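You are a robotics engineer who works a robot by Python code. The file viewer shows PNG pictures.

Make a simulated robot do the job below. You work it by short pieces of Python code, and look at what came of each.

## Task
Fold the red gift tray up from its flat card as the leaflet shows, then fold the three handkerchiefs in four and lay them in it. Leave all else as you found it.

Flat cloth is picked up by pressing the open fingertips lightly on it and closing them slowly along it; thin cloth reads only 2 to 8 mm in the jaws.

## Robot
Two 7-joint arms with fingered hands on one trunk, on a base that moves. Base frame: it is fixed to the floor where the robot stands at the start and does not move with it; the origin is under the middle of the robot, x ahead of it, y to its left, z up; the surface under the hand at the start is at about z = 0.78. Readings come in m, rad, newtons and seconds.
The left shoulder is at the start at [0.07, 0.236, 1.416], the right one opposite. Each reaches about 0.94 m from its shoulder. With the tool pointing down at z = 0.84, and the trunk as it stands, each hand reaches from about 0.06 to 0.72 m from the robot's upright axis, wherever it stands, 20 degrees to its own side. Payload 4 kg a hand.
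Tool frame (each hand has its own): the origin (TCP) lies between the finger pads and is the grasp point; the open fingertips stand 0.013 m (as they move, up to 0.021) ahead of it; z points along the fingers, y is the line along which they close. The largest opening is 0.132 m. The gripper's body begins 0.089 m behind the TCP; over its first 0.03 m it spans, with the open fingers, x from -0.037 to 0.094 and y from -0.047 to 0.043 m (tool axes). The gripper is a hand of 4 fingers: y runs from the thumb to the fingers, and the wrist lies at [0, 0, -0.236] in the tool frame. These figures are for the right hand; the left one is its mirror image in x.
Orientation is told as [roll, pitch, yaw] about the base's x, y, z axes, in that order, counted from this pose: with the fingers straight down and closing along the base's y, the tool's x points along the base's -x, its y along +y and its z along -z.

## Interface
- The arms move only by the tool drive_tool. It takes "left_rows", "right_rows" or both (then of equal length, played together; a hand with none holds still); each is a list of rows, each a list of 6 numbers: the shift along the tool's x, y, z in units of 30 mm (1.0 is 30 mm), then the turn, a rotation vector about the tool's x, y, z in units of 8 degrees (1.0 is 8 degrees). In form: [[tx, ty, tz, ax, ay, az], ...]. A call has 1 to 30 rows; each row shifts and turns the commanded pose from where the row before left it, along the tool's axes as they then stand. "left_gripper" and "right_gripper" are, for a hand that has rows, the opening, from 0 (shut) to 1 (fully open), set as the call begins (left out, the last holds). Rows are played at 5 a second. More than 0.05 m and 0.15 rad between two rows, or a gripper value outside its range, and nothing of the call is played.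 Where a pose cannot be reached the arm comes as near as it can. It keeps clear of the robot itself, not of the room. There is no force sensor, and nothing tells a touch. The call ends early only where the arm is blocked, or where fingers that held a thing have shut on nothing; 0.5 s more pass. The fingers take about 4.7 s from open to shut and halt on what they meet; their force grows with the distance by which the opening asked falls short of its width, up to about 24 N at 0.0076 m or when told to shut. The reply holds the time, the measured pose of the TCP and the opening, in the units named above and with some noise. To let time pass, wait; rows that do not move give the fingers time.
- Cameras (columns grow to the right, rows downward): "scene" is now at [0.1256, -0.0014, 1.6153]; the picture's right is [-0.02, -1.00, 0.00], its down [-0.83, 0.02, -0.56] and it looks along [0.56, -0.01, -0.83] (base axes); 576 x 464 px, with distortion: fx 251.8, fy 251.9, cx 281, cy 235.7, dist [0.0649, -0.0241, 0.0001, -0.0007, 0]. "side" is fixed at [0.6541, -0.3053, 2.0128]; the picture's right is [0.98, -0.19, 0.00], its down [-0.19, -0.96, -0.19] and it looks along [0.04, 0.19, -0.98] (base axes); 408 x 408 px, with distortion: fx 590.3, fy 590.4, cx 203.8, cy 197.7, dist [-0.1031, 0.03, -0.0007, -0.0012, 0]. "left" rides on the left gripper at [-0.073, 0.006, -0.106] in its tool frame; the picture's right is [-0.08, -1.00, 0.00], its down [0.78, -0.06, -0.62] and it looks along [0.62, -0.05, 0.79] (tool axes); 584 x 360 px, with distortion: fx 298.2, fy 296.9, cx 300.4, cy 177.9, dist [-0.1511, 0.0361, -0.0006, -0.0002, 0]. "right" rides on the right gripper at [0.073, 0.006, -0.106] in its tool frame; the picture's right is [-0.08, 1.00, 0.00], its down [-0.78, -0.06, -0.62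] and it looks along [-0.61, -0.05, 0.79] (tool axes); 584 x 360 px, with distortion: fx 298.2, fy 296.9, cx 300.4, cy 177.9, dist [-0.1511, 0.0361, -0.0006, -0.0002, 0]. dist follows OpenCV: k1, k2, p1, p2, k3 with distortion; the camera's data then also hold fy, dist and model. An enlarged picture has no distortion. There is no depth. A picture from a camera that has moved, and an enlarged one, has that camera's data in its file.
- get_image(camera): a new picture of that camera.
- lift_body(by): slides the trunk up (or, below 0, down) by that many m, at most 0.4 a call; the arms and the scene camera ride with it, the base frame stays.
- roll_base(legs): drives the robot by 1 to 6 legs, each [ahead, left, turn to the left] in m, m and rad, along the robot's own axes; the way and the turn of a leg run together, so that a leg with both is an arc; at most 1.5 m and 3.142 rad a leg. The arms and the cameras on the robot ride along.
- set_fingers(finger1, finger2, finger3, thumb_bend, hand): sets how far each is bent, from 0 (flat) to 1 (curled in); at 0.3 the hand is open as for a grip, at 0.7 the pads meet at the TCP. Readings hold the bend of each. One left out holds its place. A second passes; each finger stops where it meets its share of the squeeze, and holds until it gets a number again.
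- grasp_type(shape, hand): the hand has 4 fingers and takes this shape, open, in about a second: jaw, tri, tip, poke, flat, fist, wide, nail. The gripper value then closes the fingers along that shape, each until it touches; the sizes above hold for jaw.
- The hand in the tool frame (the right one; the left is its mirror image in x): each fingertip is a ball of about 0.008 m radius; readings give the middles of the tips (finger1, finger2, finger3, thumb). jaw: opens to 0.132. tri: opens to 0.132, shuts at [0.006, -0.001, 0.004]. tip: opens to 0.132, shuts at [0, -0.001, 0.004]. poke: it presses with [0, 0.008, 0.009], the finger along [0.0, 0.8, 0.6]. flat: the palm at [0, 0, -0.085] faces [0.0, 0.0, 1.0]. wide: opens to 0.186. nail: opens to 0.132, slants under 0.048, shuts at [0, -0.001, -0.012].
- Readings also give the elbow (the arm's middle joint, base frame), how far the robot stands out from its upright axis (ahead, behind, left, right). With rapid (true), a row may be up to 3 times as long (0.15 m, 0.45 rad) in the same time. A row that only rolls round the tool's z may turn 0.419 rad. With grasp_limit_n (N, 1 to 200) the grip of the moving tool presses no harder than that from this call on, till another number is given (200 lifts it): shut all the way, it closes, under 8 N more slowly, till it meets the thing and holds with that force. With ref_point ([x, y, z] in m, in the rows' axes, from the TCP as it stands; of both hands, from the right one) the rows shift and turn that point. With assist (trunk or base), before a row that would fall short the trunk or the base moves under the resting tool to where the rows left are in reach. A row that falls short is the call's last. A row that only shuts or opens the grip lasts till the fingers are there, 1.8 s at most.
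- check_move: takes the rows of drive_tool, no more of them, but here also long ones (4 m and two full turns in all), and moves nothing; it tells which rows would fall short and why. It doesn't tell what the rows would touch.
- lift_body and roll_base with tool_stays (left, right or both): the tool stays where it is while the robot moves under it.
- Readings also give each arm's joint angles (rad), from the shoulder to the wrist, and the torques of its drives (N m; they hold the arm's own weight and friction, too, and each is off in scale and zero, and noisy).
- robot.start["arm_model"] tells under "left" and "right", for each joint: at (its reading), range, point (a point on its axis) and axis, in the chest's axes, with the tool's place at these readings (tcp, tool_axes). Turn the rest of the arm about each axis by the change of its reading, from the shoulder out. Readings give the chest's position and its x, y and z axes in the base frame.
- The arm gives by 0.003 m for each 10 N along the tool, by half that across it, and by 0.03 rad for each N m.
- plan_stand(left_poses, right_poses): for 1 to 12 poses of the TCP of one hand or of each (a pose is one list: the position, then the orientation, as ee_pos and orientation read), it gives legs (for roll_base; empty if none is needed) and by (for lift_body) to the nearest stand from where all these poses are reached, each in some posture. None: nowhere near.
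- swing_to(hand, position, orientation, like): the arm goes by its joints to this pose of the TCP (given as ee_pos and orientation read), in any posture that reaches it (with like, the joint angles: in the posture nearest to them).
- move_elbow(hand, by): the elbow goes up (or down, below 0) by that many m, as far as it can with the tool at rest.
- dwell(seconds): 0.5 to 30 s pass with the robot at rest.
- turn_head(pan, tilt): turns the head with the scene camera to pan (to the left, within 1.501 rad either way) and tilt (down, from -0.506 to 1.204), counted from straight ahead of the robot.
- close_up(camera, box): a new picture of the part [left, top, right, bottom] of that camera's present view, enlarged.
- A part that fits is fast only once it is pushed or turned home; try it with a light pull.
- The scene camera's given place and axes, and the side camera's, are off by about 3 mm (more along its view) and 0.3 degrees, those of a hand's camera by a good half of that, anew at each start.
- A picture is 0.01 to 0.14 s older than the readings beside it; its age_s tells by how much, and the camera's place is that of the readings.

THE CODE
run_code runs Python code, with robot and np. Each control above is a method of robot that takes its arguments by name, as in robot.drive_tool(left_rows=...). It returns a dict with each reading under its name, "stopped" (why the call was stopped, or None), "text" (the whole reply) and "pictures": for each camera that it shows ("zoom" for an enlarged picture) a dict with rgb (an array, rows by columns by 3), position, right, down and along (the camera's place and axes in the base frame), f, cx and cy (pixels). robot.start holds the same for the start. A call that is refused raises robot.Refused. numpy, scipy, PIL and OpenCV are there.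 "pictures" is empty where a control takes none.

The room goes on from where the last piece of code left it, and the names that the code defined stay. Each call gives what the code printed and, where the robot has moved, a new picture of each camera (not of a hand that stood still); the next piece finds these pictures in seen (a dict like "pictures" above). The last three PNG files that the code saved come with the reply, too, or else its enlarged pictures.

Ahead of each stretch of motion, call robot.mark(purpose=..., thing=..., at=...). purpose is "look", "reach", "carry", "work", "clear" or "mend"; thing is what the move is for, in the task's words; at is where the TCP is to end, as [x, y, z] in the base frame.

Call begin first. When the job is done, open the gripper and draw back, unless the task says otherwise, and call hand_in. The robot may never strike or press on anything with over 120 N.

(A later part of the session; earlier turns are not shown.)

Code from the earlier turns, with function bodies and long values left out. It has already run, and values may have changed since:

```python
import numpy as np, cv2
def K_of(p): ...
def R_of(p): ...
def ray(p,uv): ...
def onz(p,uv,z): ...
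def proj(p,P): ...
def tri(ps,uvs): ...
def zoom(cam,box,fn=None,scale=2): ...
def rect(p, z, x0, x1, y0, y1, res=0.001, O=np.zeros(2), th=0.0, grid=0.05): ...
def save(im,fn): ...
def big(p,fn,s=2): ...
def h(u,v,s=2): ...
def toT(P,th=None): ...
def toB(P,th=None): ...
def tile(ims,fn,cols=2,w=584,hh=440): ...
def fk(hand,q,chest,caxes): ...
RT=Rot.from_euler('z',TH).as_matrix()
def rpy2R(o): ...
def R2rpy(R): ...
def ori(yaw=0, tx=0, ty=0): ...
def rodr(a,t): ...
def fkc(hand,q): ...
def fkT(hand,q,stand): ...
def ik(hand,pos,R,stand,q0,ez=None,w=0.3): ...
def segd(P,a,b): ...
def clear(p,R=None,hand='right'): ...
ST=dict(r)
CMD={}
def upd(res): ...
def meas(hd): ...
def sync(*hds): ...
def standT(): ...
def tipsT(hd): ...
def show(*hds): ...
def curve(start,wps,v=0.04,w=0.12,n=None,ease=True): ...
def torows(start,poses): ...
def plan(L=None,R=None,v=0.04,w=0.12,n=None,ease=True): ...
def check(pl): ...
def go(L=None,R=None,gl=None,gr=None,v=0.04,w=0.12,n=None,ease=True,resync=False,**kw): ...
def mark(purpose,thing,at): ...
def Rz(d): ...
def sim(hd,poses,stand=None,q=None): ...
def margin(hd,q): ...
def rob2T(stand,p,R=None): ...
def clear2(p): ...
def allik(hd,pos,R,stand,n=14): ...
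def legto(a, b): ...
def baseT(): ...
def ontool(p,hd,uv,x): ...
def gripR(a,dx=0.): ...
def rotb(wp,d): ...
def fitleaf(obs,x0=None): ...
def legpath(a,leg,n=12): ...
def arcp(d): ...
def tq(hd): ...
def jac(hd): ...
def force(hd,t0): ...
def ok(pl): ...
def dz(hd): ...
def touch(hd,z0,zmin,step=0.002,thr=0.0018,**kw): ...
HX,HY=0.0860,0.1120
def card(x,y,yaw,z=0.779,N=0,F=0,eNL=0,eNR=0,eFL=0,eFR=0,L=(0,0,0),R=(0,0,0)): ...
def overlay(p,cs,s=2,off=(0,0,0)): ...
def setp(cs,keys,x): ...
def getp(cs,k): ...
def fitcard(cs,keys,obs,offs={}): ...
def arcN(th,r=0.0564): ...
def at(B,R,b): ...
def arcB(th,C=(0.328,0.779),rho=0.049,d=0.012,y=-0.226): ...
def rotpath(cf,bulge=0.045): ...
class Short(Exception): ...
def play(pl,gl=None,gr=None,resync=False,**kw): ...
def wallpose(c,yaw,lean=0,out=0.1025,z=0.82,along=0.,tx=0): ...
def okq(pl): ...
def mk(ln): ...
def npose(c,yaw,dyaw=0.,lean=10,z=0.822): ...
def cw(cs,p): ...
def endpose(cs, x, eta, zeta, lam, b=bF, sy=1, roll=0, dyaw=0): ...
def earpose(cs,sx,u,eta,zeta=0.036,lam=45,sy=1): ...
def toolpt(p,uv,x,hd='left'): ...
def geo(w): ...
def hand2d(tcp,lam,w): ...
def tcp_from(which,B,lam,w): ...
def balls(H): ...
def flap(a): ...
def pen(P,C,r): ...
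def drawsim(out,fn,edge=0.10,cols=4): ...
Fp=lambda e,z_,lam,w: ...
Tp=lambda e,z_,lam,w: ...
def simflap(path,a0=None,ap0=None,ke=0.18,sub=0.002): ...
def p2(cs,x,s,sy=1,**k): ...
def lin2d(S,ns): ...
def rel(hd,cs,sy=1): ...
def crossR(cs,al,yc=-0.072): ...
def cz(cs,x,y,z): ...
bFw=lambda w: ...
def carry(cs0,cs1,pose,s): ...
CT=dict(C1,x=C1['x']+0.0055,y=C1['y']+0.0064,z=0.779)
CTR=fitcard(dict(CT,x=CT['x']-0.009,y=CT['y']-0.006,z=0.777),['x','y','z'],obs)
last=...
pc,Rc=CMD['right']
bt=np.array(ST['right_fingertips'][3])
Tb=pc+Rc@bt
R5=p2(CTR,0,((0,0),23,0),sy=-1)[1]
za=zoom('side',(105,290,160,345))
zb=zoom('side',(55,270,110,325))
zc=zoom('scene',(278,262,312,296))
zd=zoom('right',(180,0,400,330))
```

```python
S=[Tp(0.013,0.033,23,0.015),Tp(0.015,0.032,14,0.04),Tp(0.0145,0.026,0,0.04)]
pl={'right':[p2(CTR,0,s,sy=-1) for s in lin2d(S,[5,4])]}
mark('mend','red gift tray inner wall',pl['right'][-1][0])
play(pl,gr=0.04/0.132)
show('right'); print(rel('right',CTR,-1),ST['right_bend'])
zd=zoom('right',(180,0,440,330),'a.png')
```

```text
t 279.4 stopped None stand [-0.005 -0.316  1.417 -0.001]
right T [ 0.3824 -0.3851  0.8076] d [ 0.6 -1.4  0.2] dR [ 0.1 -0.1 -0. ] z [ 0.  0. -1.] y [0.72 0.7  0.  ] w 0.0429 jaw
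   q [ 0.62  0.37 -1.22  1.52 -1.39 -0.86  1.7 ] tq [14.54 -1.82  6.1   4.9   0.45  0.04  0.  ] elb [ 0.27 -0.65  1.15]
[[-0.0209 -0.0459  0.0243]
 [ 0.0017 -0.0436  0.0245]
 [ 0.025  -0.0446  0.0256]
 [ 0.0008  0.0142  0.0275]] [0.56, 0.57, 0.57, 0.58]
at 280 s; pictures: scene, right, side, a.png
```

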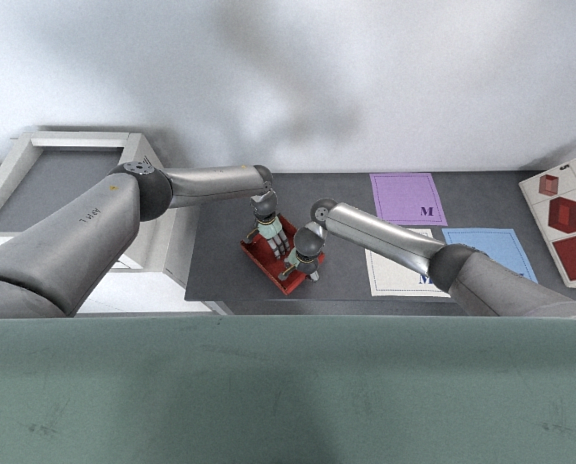

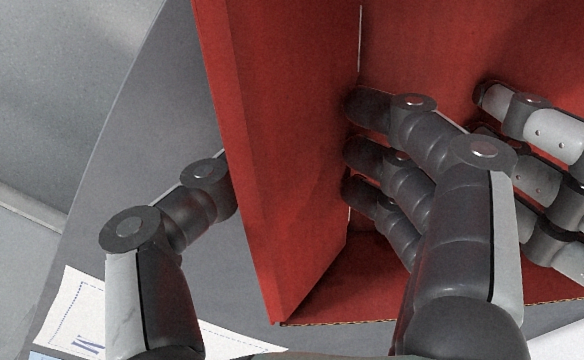

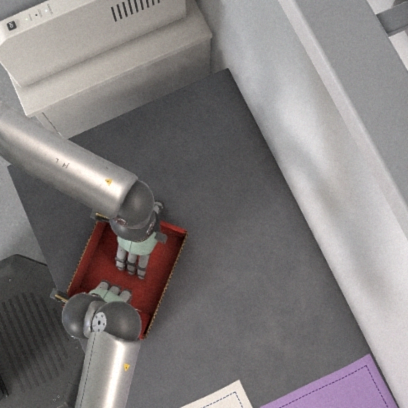

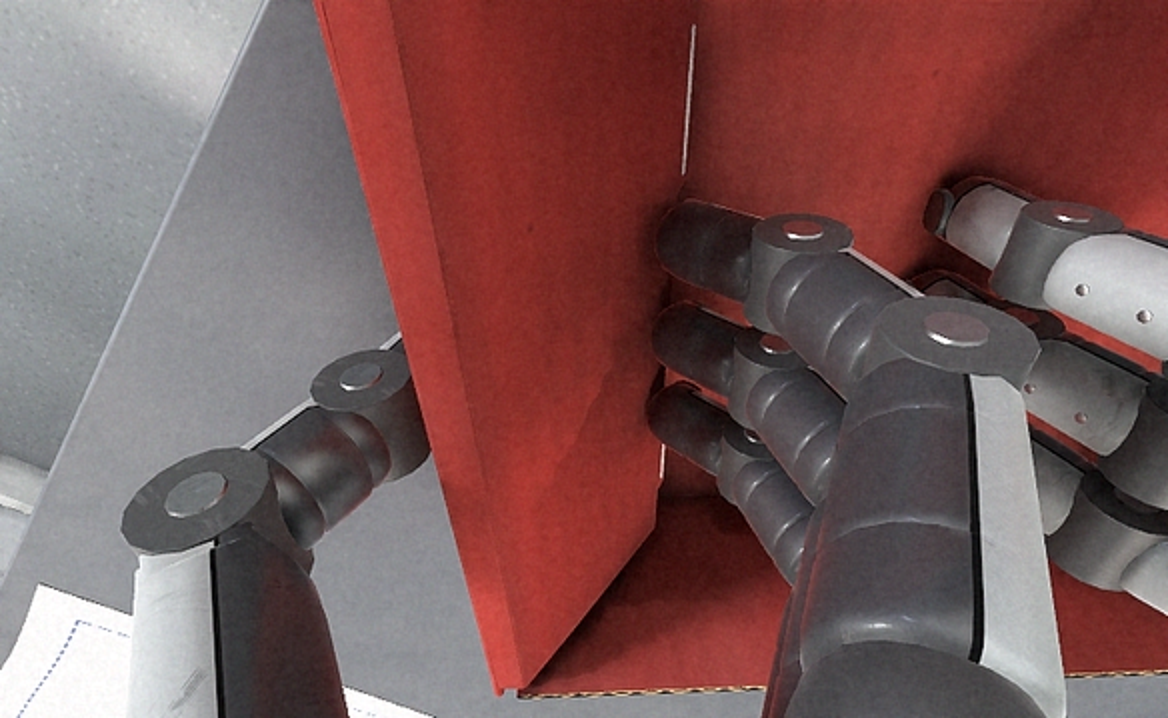

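```python
S=[Tp(0.0145,0.026,0,0.04),Tp(0.0115,0.026,1,0.022),Tp(0.011,0.026,2,0.008),Tp(0.011,0.026,2,0.008)]
pl={'right':[p2(CTR,0,s,sy=-1) for s in lin2d(S,[4,3,2])]}
mark('work','red gift tray inner wall',pl['right'][-1][0])
play(pl,gr=0)
show('right'); print(rel('right',CTR,-1),ST['right_bend'])
za=zoom('side',(105,290,160,345)); zb=zoom('side',(55,270,110,325)); zc=zoom('scene',(278,262,312,296)); zd=zoom('right',(180,0,400,330))
tile([za['rgb'],zb['rgb'],zc['rgb'],zd['rgb']],'b.png',w=640,hh=560)
```

```text
t 282.2 stopped None stand [-0.004 -0.316  1.416 -0.001]
right T [ 0.3736 -0.3935  0.8067] d [ 1.4 -0.5 -0.4] dR [ 0.2  0.  -0.1] z [ 0.02  0.03 -1.  ] y [0.72 0.69 0.04] w 0.0212 jaw
   q [ 0.68  0.45 -1.35  1.61 -1.28 -0.79  1.74] tq [13.91 -0.58  6.1   5.31  0.1   0.16  0.02] elb [ 0.28 -0.67  1.17]
[[-0.0217 -0.0199  0.0263]
 [ 0.0012 -0.0199  0.0247]
 [ 0.0239 -0.0188  0.0253]
 [ 0.0013  0.0136  0.0268]] [0.64, 0.64, 0.65, 0.65]
at 282 s; pictures: scene, right, side, b.png
```

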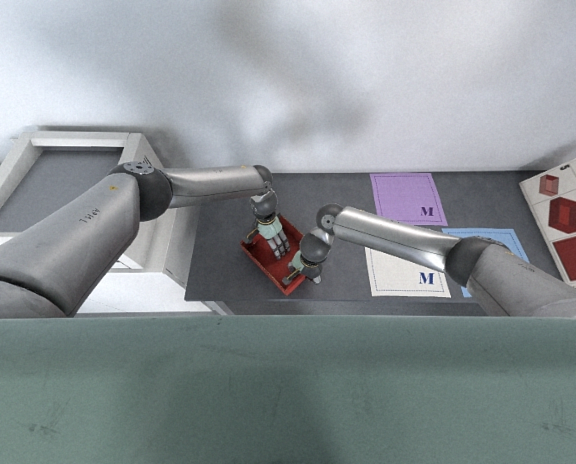

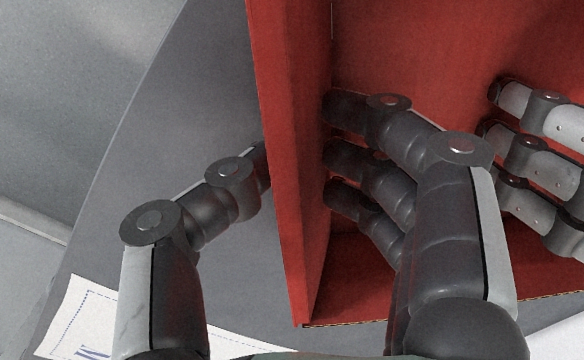

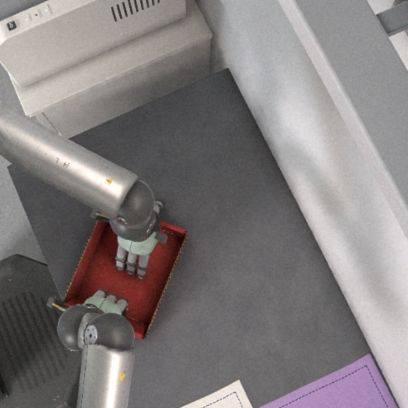

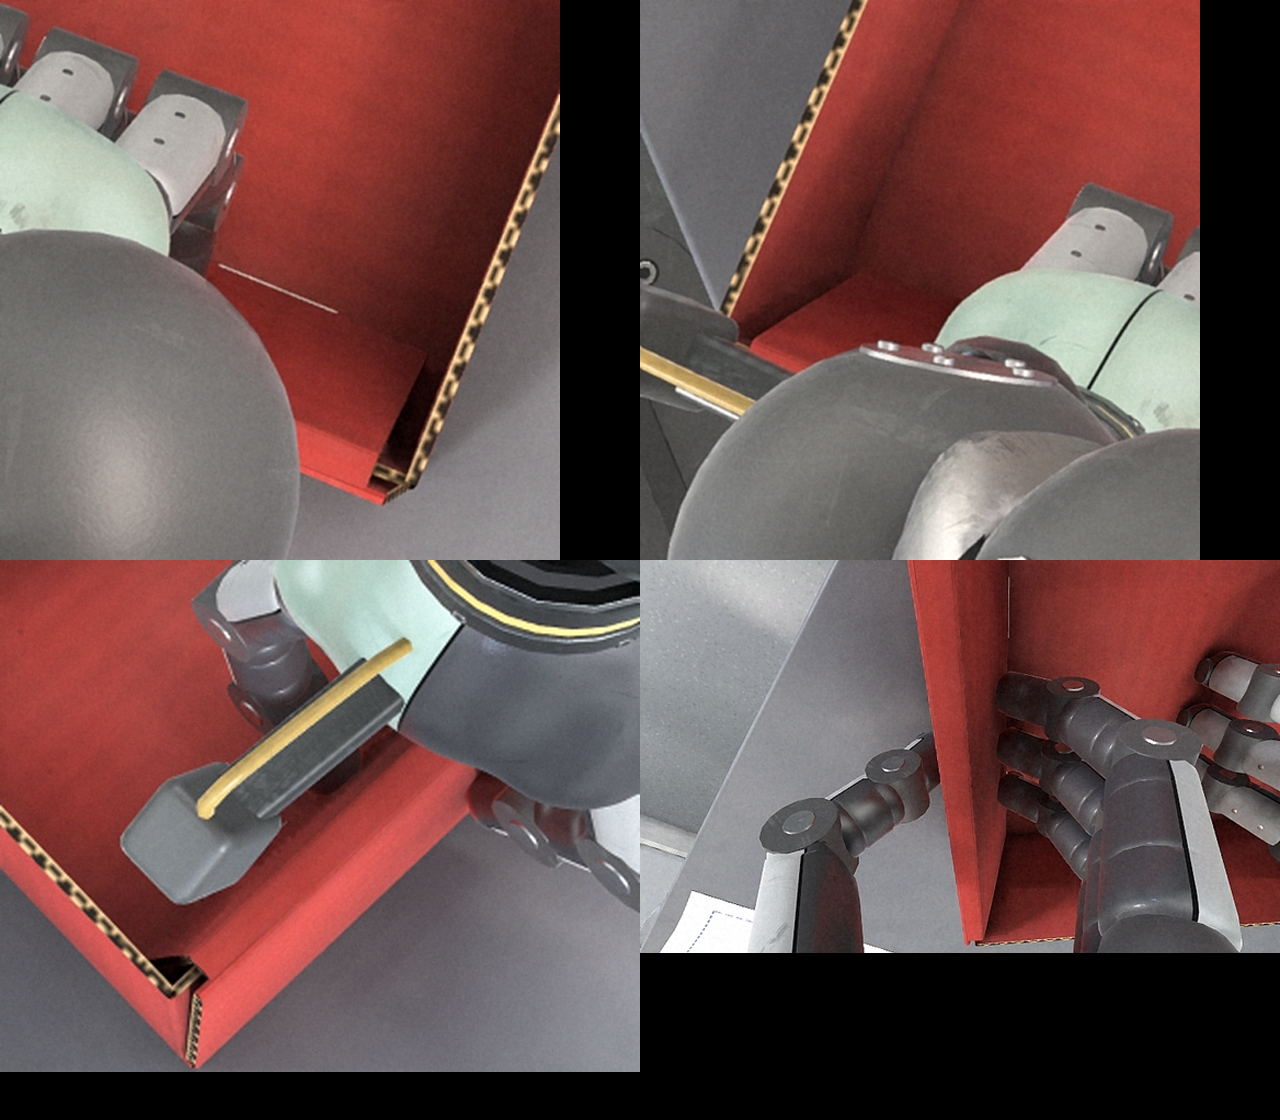

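```python
eyR=-(Rz(CTR['yaw'])@np.array([0,1.,0]))
pc,Rc=CMD['right']; bt=np.array(ST['right_fingertips'][3]); Tb=pc+Rc@bt
R5=p2(CTR,0,((0,0),8,0),sy=-1)[1]
go(R=[at(Tb-eyR*0.001,R5,bt)],n=4)
print(rel('right',CTR,-1))
pc,Rc=CMD['right']
go(R=[(pc+eyR*0.0015,Rc)],n=3,gr=0.02)
show('right'); print(rel('right',CTR,-1),ST['right_bend'])
za=zoom('side',(105,290,160,345)); zb=zoom('side',(55,270,110,325)); zc=zoom('scene',(278,262,312,296)); zd=zoom('right',(180,0,400,330))
tile([za['rgb'],zb['rgb'],zc['rgb'],zd['rgb']],'b.png',w=640,hh=560)
```

```text
[[-0.0217 -0.0159  0.028 ]
 [ 0.0018 -0.0143  0.0277]
 [ 0.0237 -0.0151  0.0279]
 [ 0.0011  0.0123  0.0278]]
t 284.8 stopped None stand [-0.004 -0.317  1.417 -0.001]
right T [ 0.3723 -0.395   0.8072] d [ 0.7 -1.4 -1.5] dR [-0.2  0.2  0. ] z [ 0.1   0.09 -0.99] y [0.71 0.69 0.13] w 0.0174 jaw
   q [ 0.64  0.53 -1.36  1.7  -1.11 -0.82  1.63] tq [16.18 -0.61  8.49  7.34  1.05 -0.04  0.06] elb [ 0.26 -0.7   1.17]
[[-0.0214 -0.0138  0.0274]
 [ 0.0018 -0.0139  0.0275]
 [ 0.0245 -0.0134  0.0283]
 [ 0.0017  0.0117  0.027 ]] [0.67, 0.67, 0.67, 0.66]
at 285 s; pictures: scene, right, side, b.png
```

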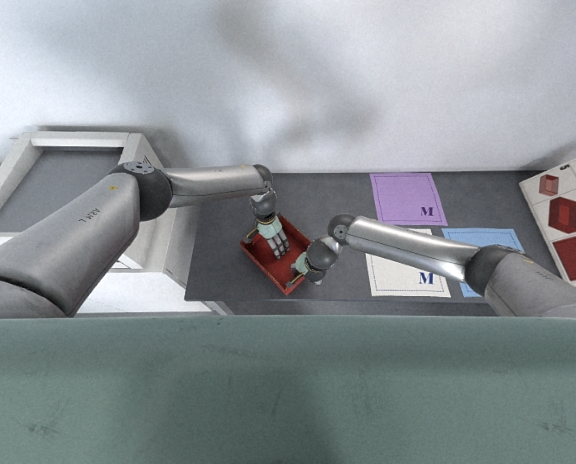

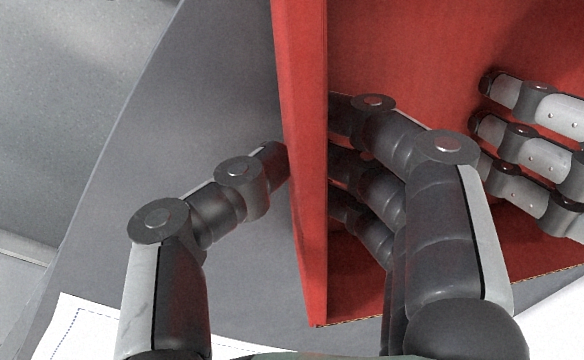

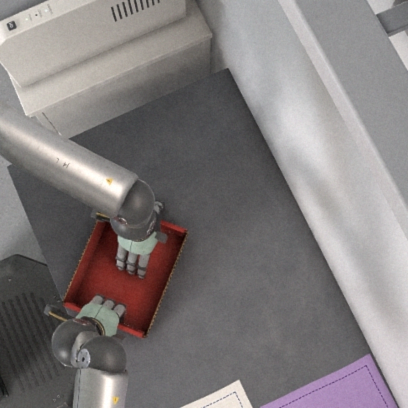

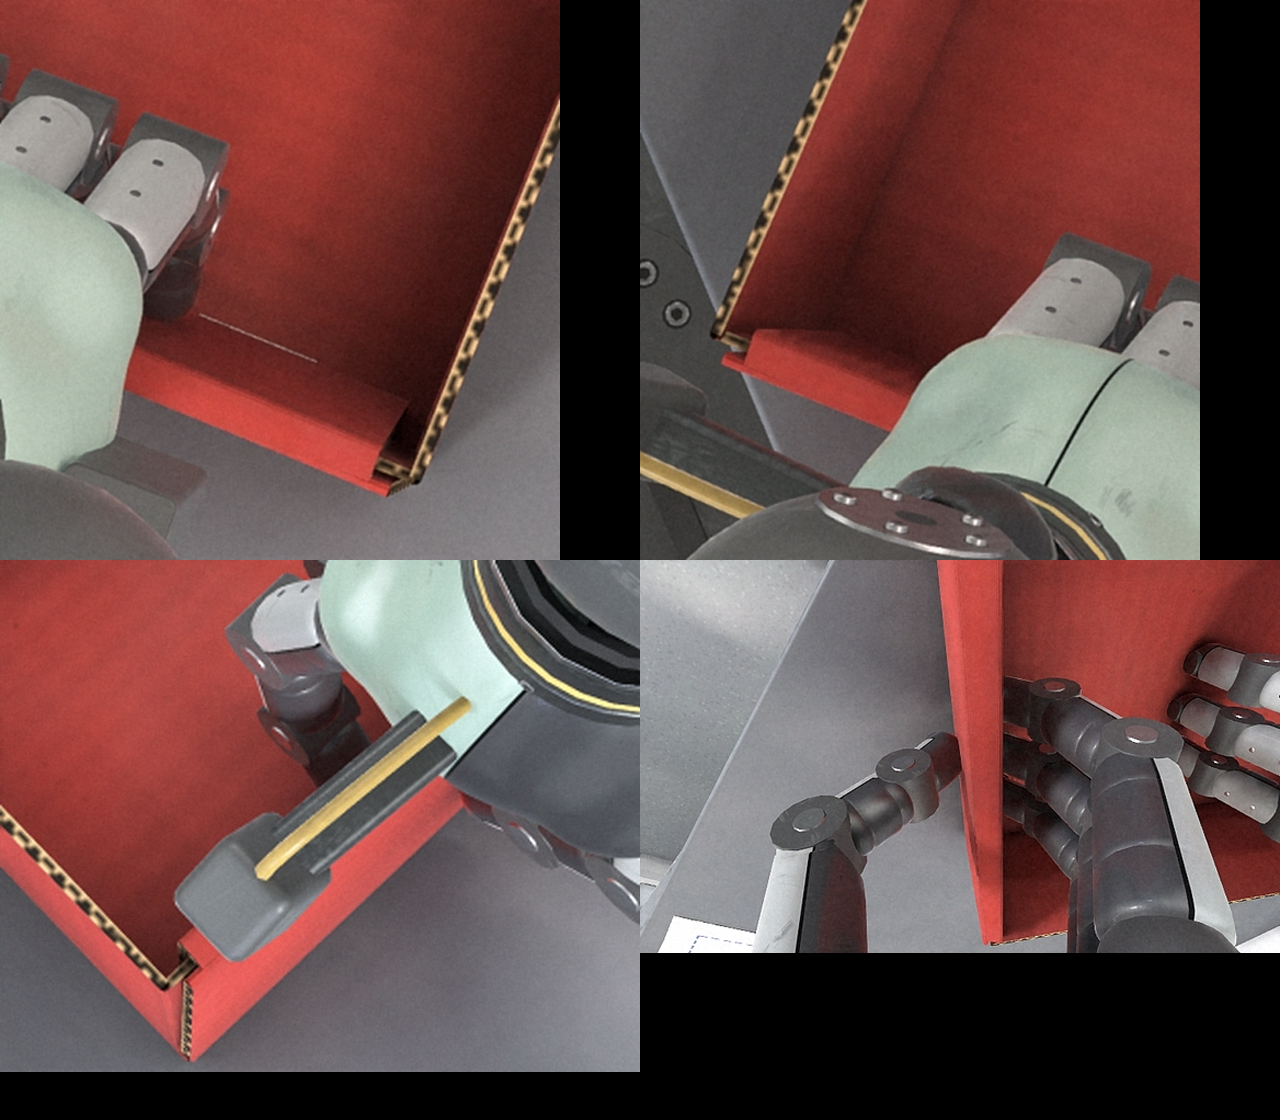

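```python
pc,Rc=CMD['right']
go(R=[(pc+eyR*0.001+[0,0,-0.001],Rc)],n=4,gr=0.0)
show('right'); print(rel('right',CTR,-1),ST['right_bend'])
za=zoom('side',(105,290,160,345)); zb=zoom('side',(55,270,110,325)); zc=zoom('scene',(278,262,312,296)); zd=zoom('right',(180,0,400,330))
tile([za['rgb'],zb['rgb'],zc['rgb'],zd['rgb']],'b.png',w=640,hh=560)
```

```text
t 286.4 stopped None stand [-0.004 -0.317  1.417 -0.001]
right T [ 0.3717 -0.3961  0.8066] d [ 0.8 -1.8 -1.1] dR [-0.2  0.2  0. ] z [ 0.1   0.09 -0.99] y [0.71 0.69 0.13] w 0.0113 jaw
   q [ 0.64  0.54 -1.36  1.71 -1.11 -0.82  1.63] tq [15.65 -0.52  8.23  7.18  1.13 -0.08  0.02] elb [ 0.26 -0.7   1.17]
[[-0.0202 -0.0115  0.0269]
 [ 0.0026 -0.011   0.0274]
 [ 0.0246 -0.0104  0.0264]
 [ 0.0019  0.0102  0.0259]] [0.68, 0.68, 0.69, 0.68]
at 286 s; pictures: scene, side, b.png
```

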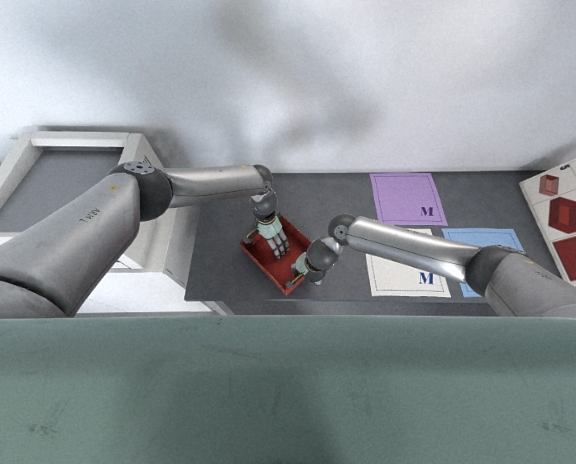

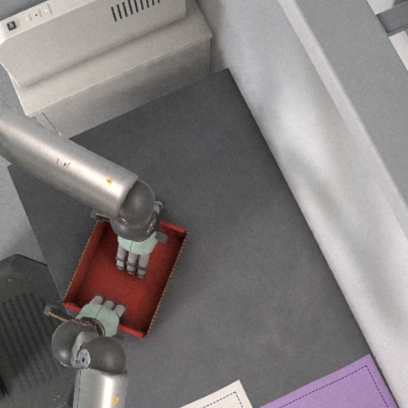

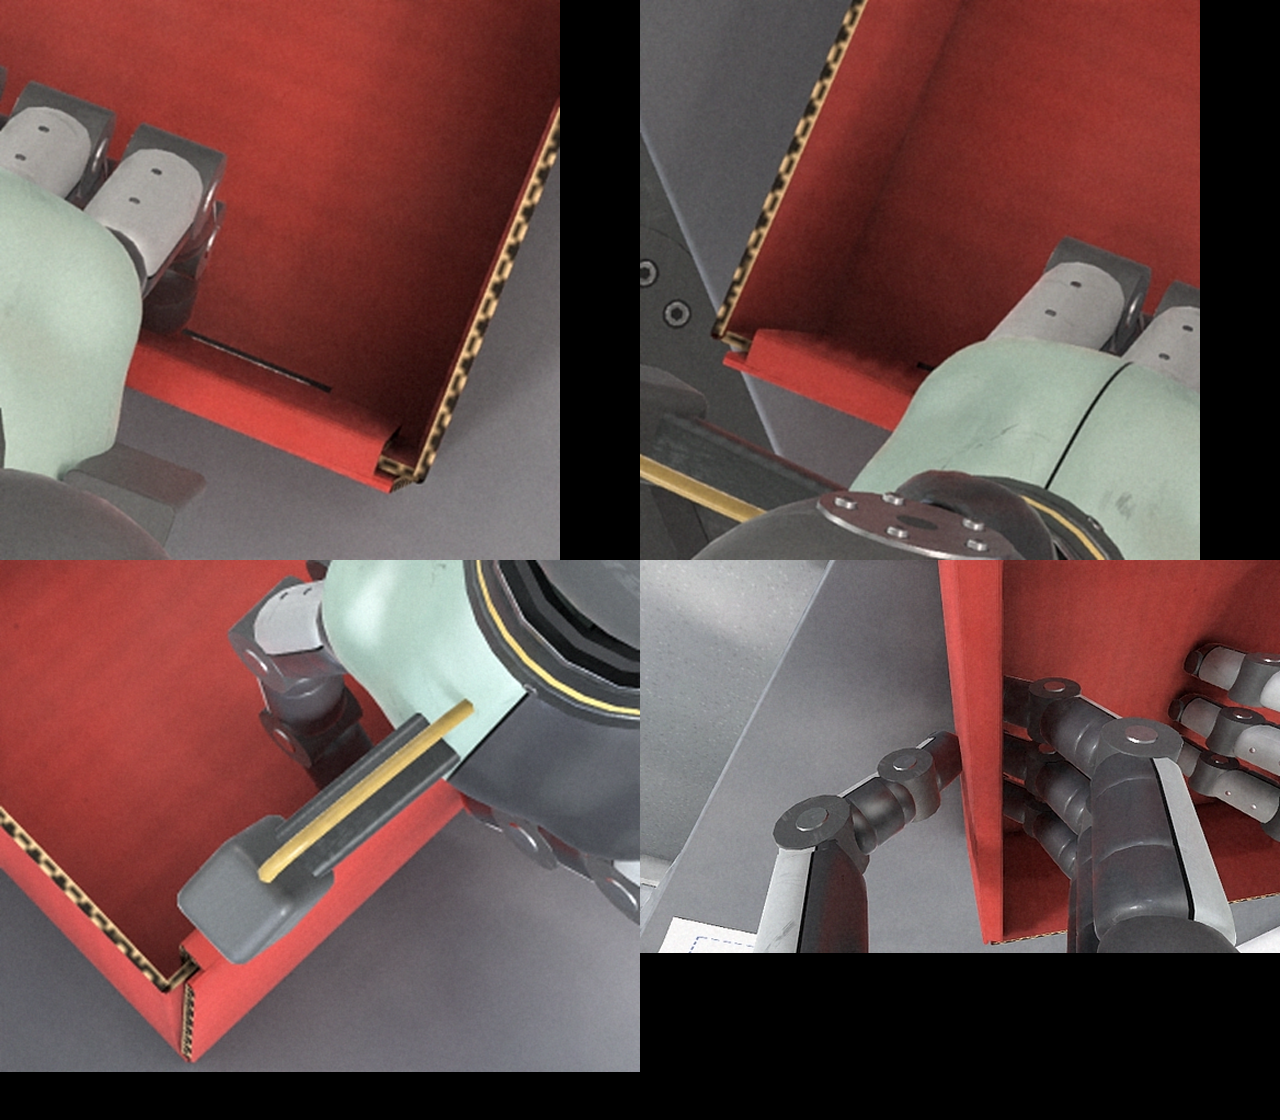

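```python
pc,Rc=CMD['right']; bt=np.array(ST['right_fingertips'][3]); Tb=pc+Rc@bt
R5=p2(CTR,0,((0,0),-5,0),sy=-1)[1]
go(R=[at(Tb+[0,0,-0.009],R5,bt)],n=6)
show('right'); print(rel('right',CTR,-1),ST['right_bend'])
zd=zoom('right',(260,0,360,110),'a.png')
```

```text
t 288.0 stopped None stand [-0.006 -0.316  1.416 -0.001]
right T [ 0.3731 -0.3947  0.8043] d [ 1.9 -0.8  7.7] dR [ 0.3 -0.1 -0.3] z [-0.06 -0.05 -1.  ] y [ 0.72  0.69 -0.08] w 0.0128 jaw
   q [ 0.79  0.35 -1.45  1.48 -1.38 -0.68  1.85] tq [11.74 -2.84  4.02  1.91  1.94 -0.13  0.05] elb [ 0.31 -0.64  1.18]
[[-0.0211 -0.0118  0.0228]
 [ 0.0019 -0.0111  0.0233]
 [ 0.0248 -0.0097  0.0228]
 [ 0.002   0.0111  0.025 ]] [0.69, 0.69, 0.7, 0.68]
at 288 s; pictures: scene, right, side, a.png
```

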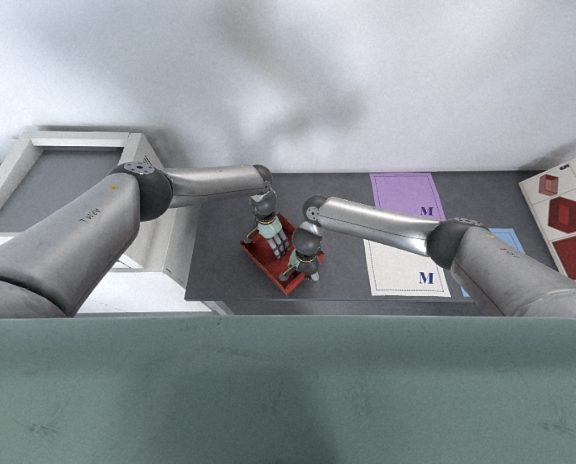

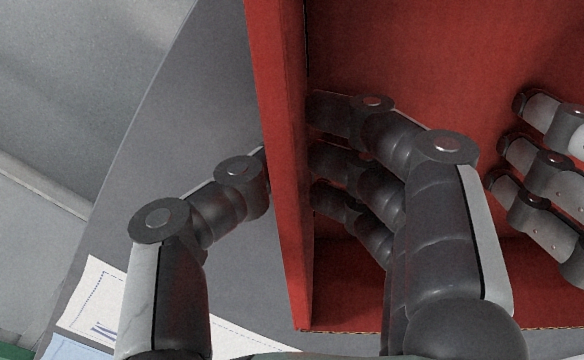

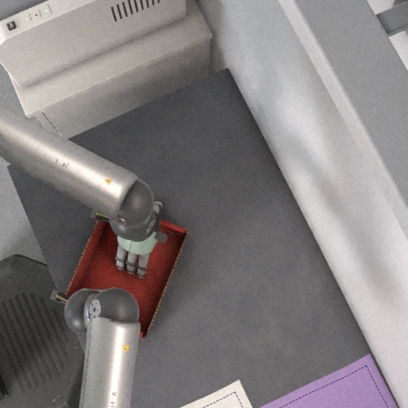

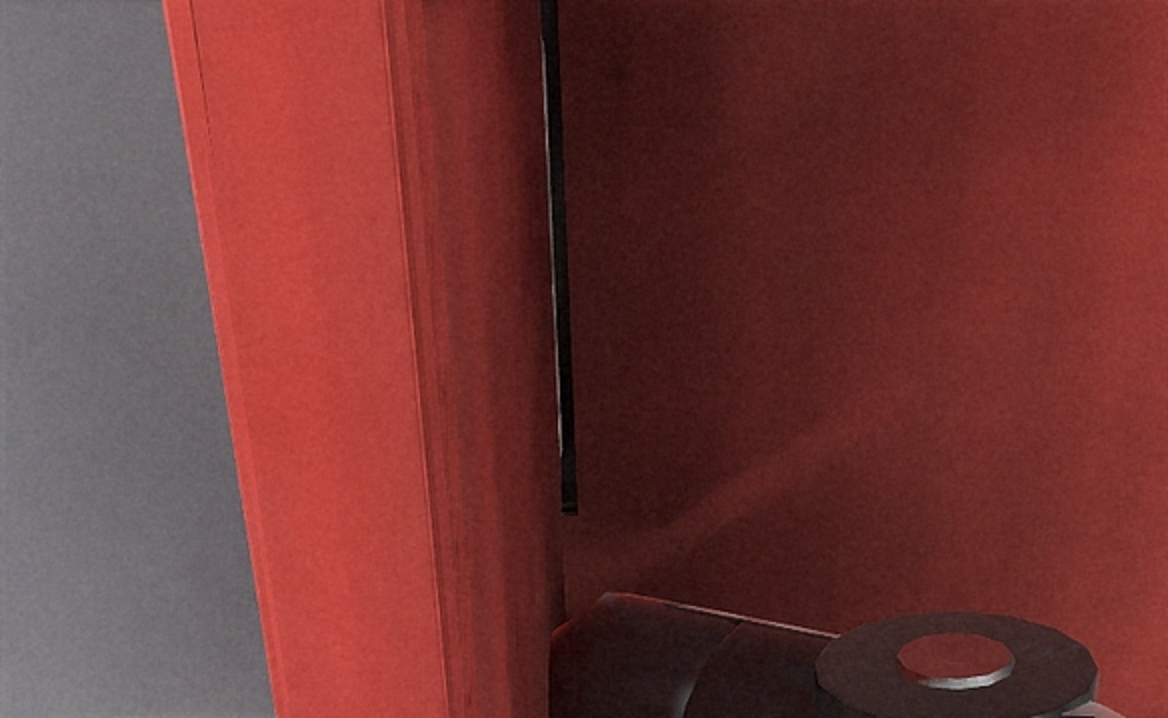

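```python
prl=robot.get_image(camera='left')['pictures']['left']
zl0=zoom('left',(330,0,560,260),'a.png')
save(overlay(zl0,dict(CT,L=[90,90,94])),'b.png')
```

```text
at 288 s; pictures: a.png, b.png
```

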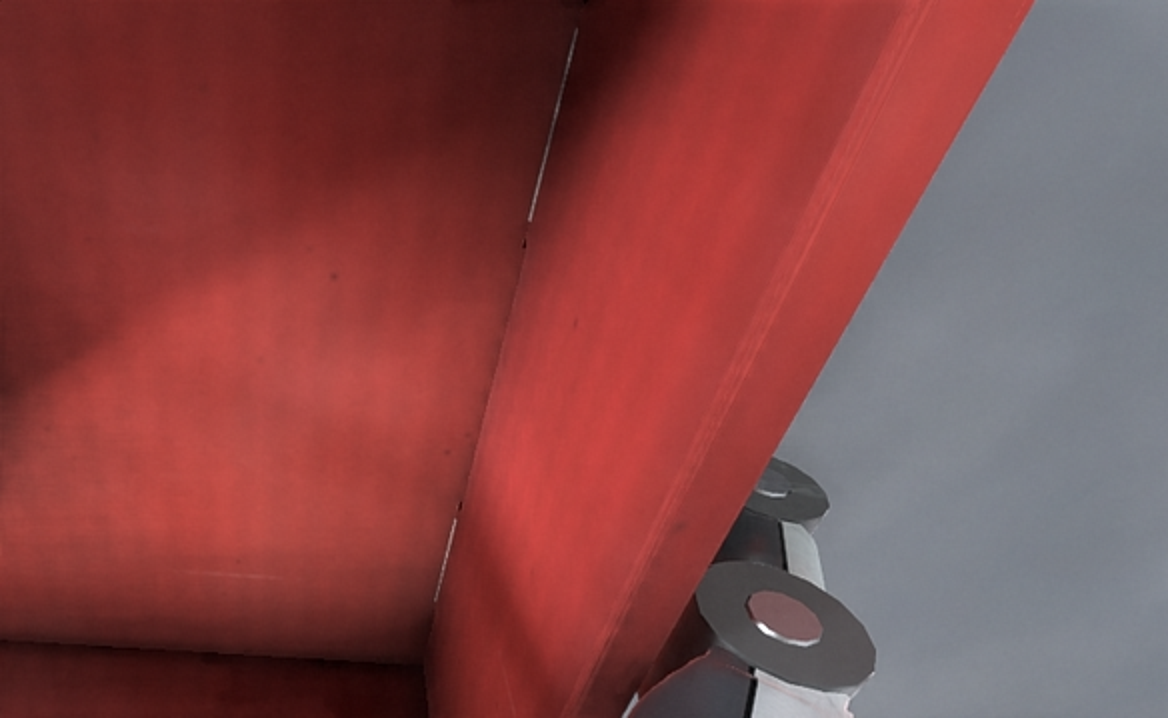

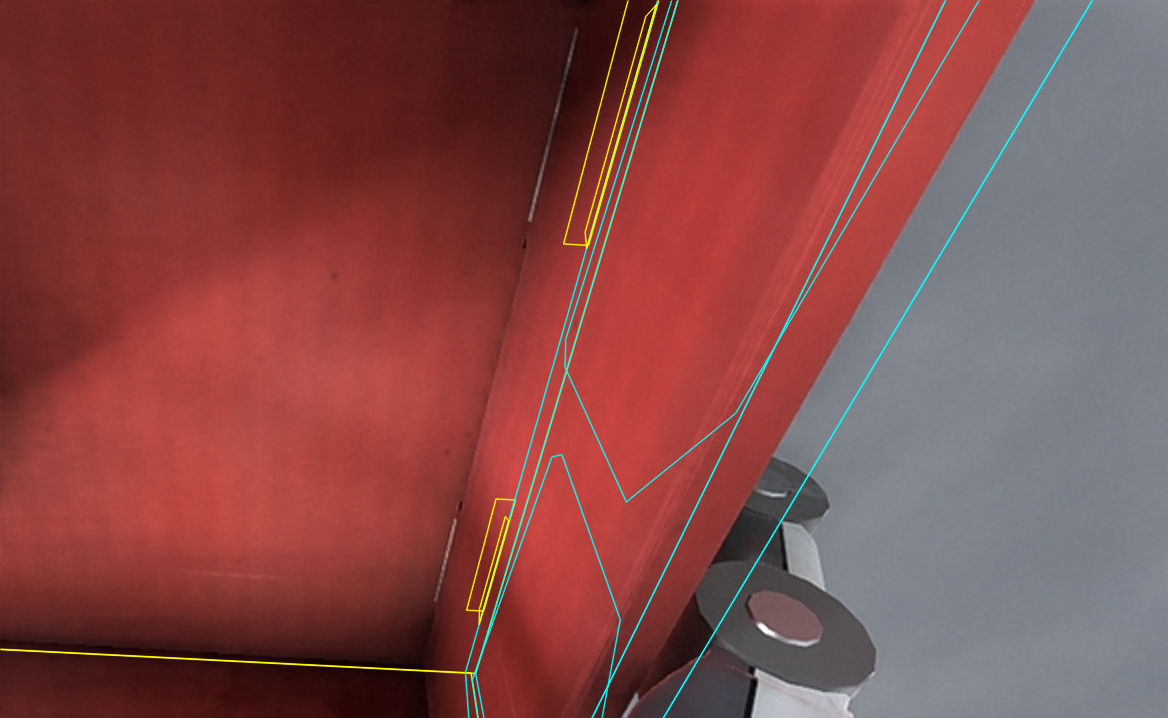

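```python
obs=[(zl0,'slotNL',0,h(523,249)),(zl0,'slotFL',0,h(459,503)),(zl0,'slotNL',1,h(580,-2))]
CT2=fitcard(dict(CT,z=0.780),['x','y','yaw'],obs)
for uv in [(915,0),(745,350),(578,700),(1033,0),(830,360),(700,585)]:
    P=RT.T@onz(zl0,h(*uv),0.780+0.0650)[0]; print(uv,np.round((P-cz(CT2,0,HY,0))@Rz(CT2['yaw']),4))
print(rel('left',CT2))
```

```text
{'x': np.float64(0.4558), 'y': np.float64(-0.3115), 'yaw': np.float64(-46.5397), 'z': np.float64(0.78), 'N': np.float64(92.9643), 'F': np.float64(85.3354), 'L': array([90, 90, 92]), 'eNL': np.int64(90), 'eFL': np.int64(90)} res mm [-0.4  0.2  0.1  0.2  0.3 -0.3]
(915, 0) [-0.0652 -0.0049  0.065 ]
(745, 350) [-0.0416 -0.005   0.065 ]
(578, 700) [ 0.0056 -0.005   0.065 ]
(1033, 0) [-0.0657  0.0022  0.065 ]
(830, 360) [-0.0413  0.0023  0.065 ]
(700, 585) [-0.015  0.002  0.065]
[[-0.0159 -0.1115  0.0074]
 [ 0.0076 -0.1122  0.0089]
 [ 0.0305 -0.1118  0.0087]
 [ 0.0085  0.0367  0.0077]]
at 288 s; pictures: none, as the robot has not moved
```

```python
pL,RL=CMD['left']; RL2=p2(CT2,0,((0,0),0,0))[1]; bT=np.array([0,-0.076,0.004])
tp=lambda e,z_: at(cz(CT2,0.004,HY+e,z_),RL2,bT)
W=[tp(0.034,0.03),tp(0.026,0.078),tp(0.002,0.086),tp(-0.004,0.079)]
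pl=plan(L=W,v=0.022); n=len(pl['left']); pc,Rc=CMD['right']
pl['right']=[(pc+[0,0,0.005*min(1,(i+1)/3)],Rc) for i in range(n)]
mark('work','red gift tray inner wall',tp(-0.004,0.0735)[0])
play(pl)
print(rel('left',CT2)); za=zoom('left',(290,40,400,200))
go(L=[tp(-0.004,0.060)],n=5)
show(); print(rel('left',CT2)); zb=zoom('left',(290,40,400,200))
save(za['rgb'],'a.png'); save(zb['rgb'],'b.png')
```

```text
[[-0.0176 -0.154   0.0772]
 [ 0.0047 -0.1535  0.0767]
 [ 0.0288 -0.1538  0.0782]
 [ 0.0057 -0.0057  0.0793]]
t 291.5 stopped None stand [-0.006 -0.317  1.416 -0.001]
left T [ 0.4827 -0.2947  0.852 ] d [ 0.9 -2.2  8. ] dR [ 1.4 -1.8  0.2] z [ 0.03  0.02 -1.  ] y [-0.72 -0.69 -0.04] w 0.1317 jaw
   q [ 1.2   0.14 -1.86  1.28 -1.16 -0.29  0.33] tq [10.81  0.96  5.54 -0.94  0.76  0.13 -0.43] elb [ 0.38 -0.06  1.28]
right T [ 0.374  -0.3937  0.8051] d [2.8 0.2 3.5] dR [ 0.3 -0.5 -0.3] z [-0.05 -0.06 -1.  ] y [ 0.72  0.69 -0.08] w 0.0125 jaw
   q [ 0.86  0.35 -1.56  1.49 -1.33 -0.62  1.89] tq [12.86 -2.15  4.77  3.27  0.24  0.46  0.03] elb [ 0.32 -0.64  1.2 ]
[[-0.0161 -0.1546  0.0631]
 [ 0.0062 -0.1539  0.0627]
 [ 0.0303 -0.1542  0.0644]
 [ 0.0056 -0.0037  0.0728]]
at 291 s; pictures: scene, left, side, a.png, b.png
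```

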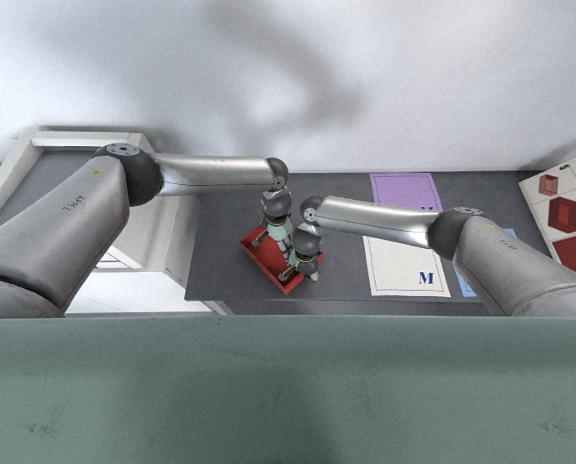

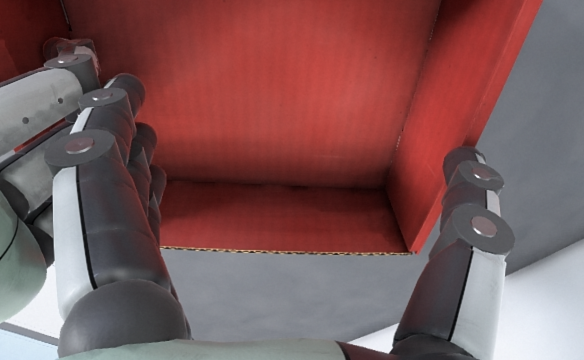

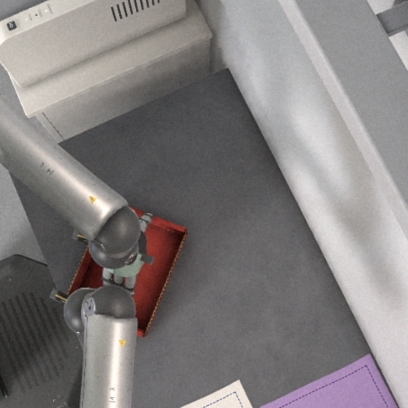

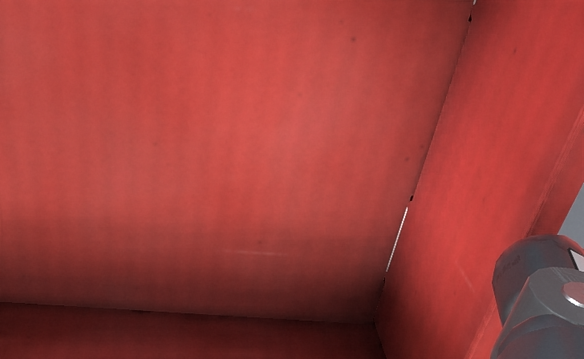

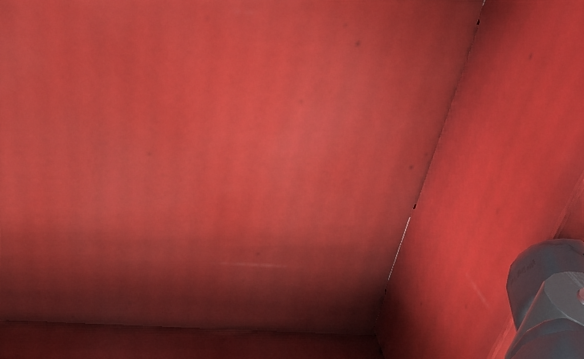

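```python
def tabzoom(cam,cs,nm,half=24):
    p=robot.get_image(camera=cam)['pictures'][cam]
    c=card(**cs)[nm].mean(0); uv=proj(p,toB(c[None]))[0]; H,W_=p['rgb'].shape[:2]
    b=[max(0,uv[0]-half),max(0,uv[1]-half),min(W_,uv[0]+half),min(H,uv[1]+half)]
    return zoom(cam,[int(x) for x in b])['rgb']
i1=tabzoom('left',CT2,'slotFL'); i2=tabzoom('left',CT2,'slotNL',30)
mark('clear','red gift tray',tp(-0.004,0.085)[0])
go(L=[tp(-0.002,0.084)],n=4)
i3=tabzoom('left',CT2,'slotFL'); i4=tabzoom('left',CT2,'slotNL',30)
tile([i1,i2,i3,i4],'a.png',w=700,hh=440)
```

```text
at 293 s; pictures: scene, left, side, a.png
```

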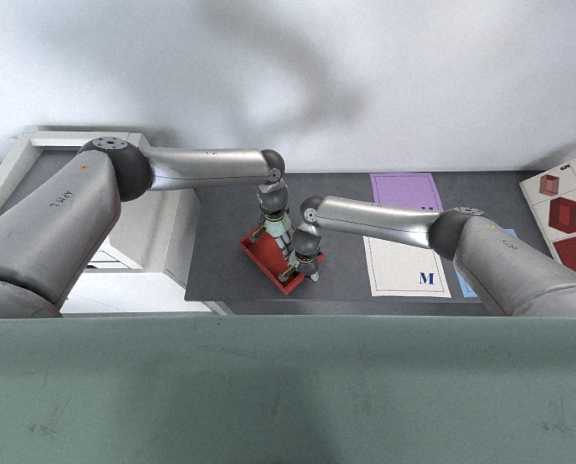

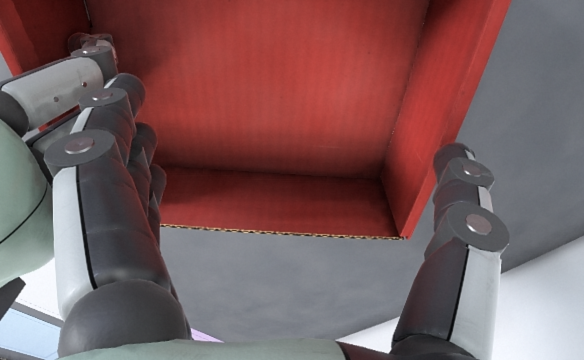

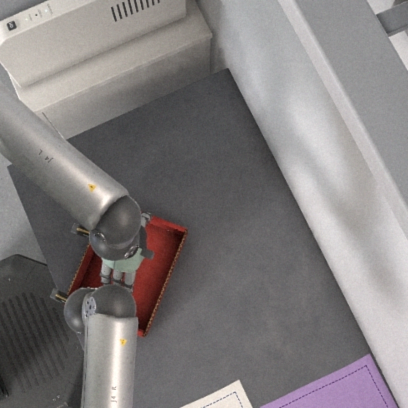

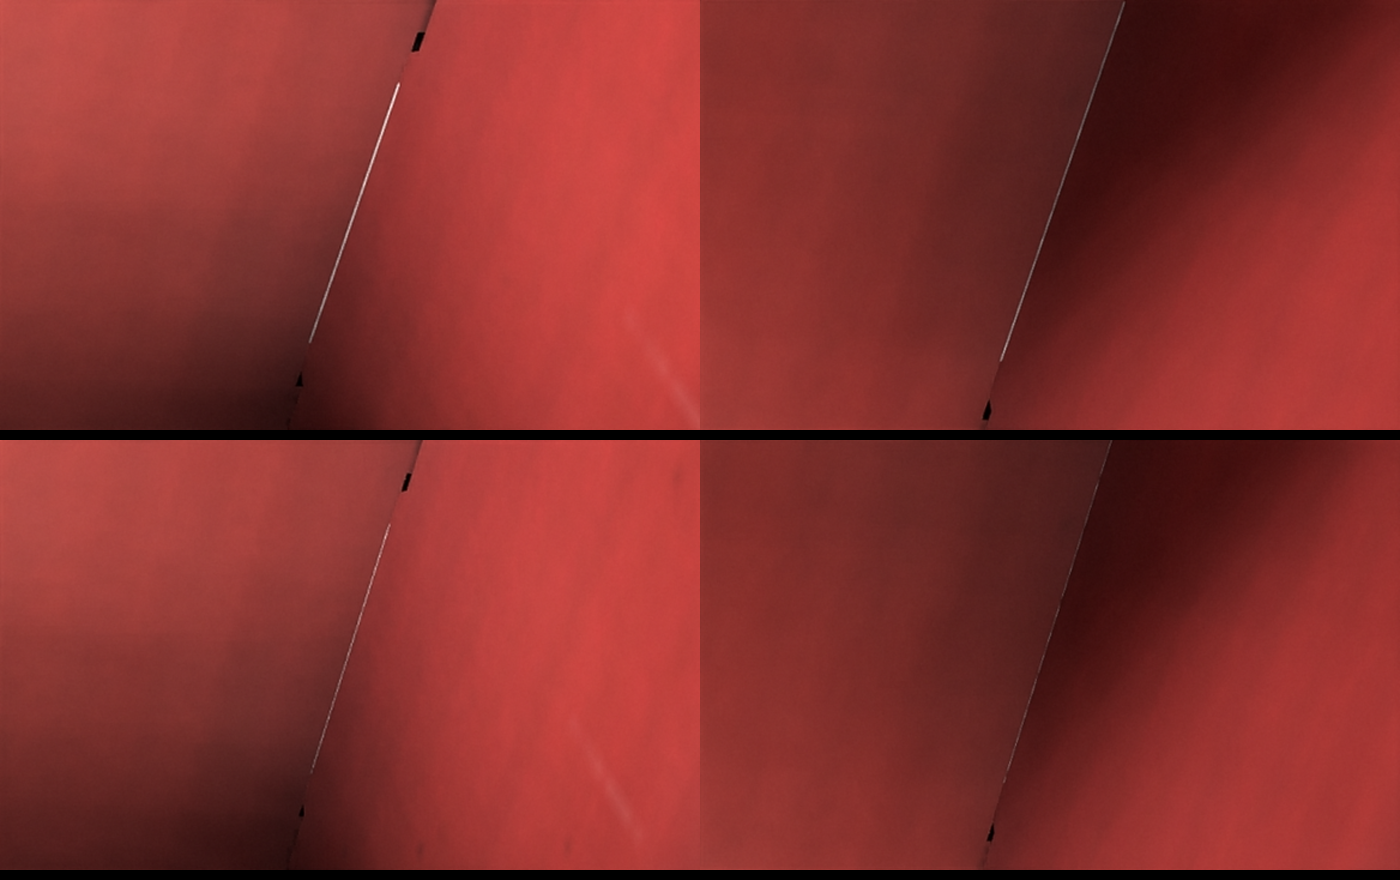

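```python
CF=dict(CTR,x=0.645,y=-0.425,yaw=0)
pmR=(np.r_[meas('right')[0][:2],0.8072],p2(CTR,0,((0,0),-2,0),sy=-1)[1])
n=18; ss=(1-np.cos(np.linspace(0,np.pi,n+1)[1:]))/2
pL,RL=CMD['left']
readyL=((0.37,-0.17,0.93),ori(-125,-8,6))
pl=plan(L=[(pL+[0.0,0.02,0.035],RL),((0.44,-0.22,0.925),ori(-170,-3,3)),readyL],n=n)
pl['right']=[carry(CTR,CF,pmR,s) for s in ss]
print(okq(pl))
for q,ep,er,pts in sim('right',pl['right'])[::3]: print(np.round(q,2),round(ep,4),round(er,3))
print(np.round(pl['right'][-1][0],3))
```

```text
(True, '')
[ 0.85  0.39 -1.56  1.54 -1.28 -0.64  1.86] 0.0 0.0
[ 0.89  0.41 -1.56  1.48 -1.25 -0.58  1.69] 0.0 0.0
[ 0.96  0.42 -1.58  1.34 -1.2  -0.47  1.37] 0.0 0.0
[ 1.05  0.37 -1.64  1.07 -1.13 -0.31  0.98] 0.0 0.0
[ 1.12  0.22 -1.74  0.65 -1.08 -0.09  0.6 ] 0.0 0.0
[ 1.15 -0.03 -2.47  0.27 -0.81  0.59  0.77] 0.0 0.0
[ 0.647 -0.535  0.807]
at 293 s; pictures: scene, side
```

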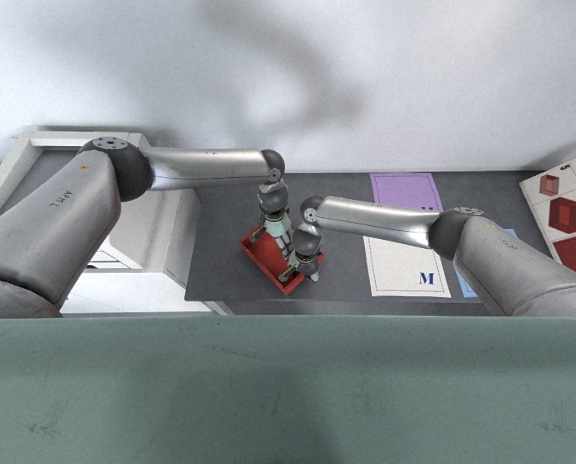

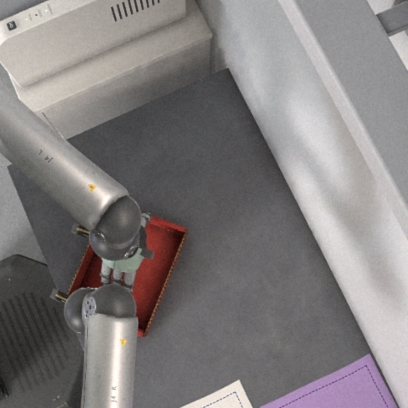

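```python
CF=dict(CTR,x=0.636,y=-0.425,yaw=0)
pl['right']=[carry(CTR,CF,pmR,s) for s in ss]
mark('carry','red gift tray',pl['right'][-1][0])
play(pl)
show()
z2=zoom('side',(120,230,300,400),'c.png')
```

```text
t 297.3 stopped None stand [-0.003 -0.315  1.416 -0.001]
left T [ 0.3707 -0.1698  0.9304] d [0.7 0.2 0.4] dR [-0.1  0.  -0.3] z [ 0.14 -0.11 -0.98] y [ 0.8  -0.57  0.17] w 0.1311 jaw
   q [ 1.1   0.78 -1.67  2.15 -1.22 -0.61  2.2 ] tq [ 9.87  1.28  9.6   5.06  0.16  0.02 -0.01] elb [0.3  0.14 1.29]
right T [ 0.6414 -0.5359  0.8071] d [ 3.5 -0.9 -0.1] dR [ 0.1  0.1 -0.4] z [-0.   -0.03 -1.  ] y [ 0.01  1.   -0.03] w 0.0119 jaw
   q [ 1.15 -0.01 -2.41  0.27 -0.84  0.55  0.7 ] tq [21.47 -0.44  1.15 -4.36  0.1  -0.1   0.01] elb [ 0.37 -0.53  1.25]
at 297 s; pictures: scene, right, left, side, c.png
```

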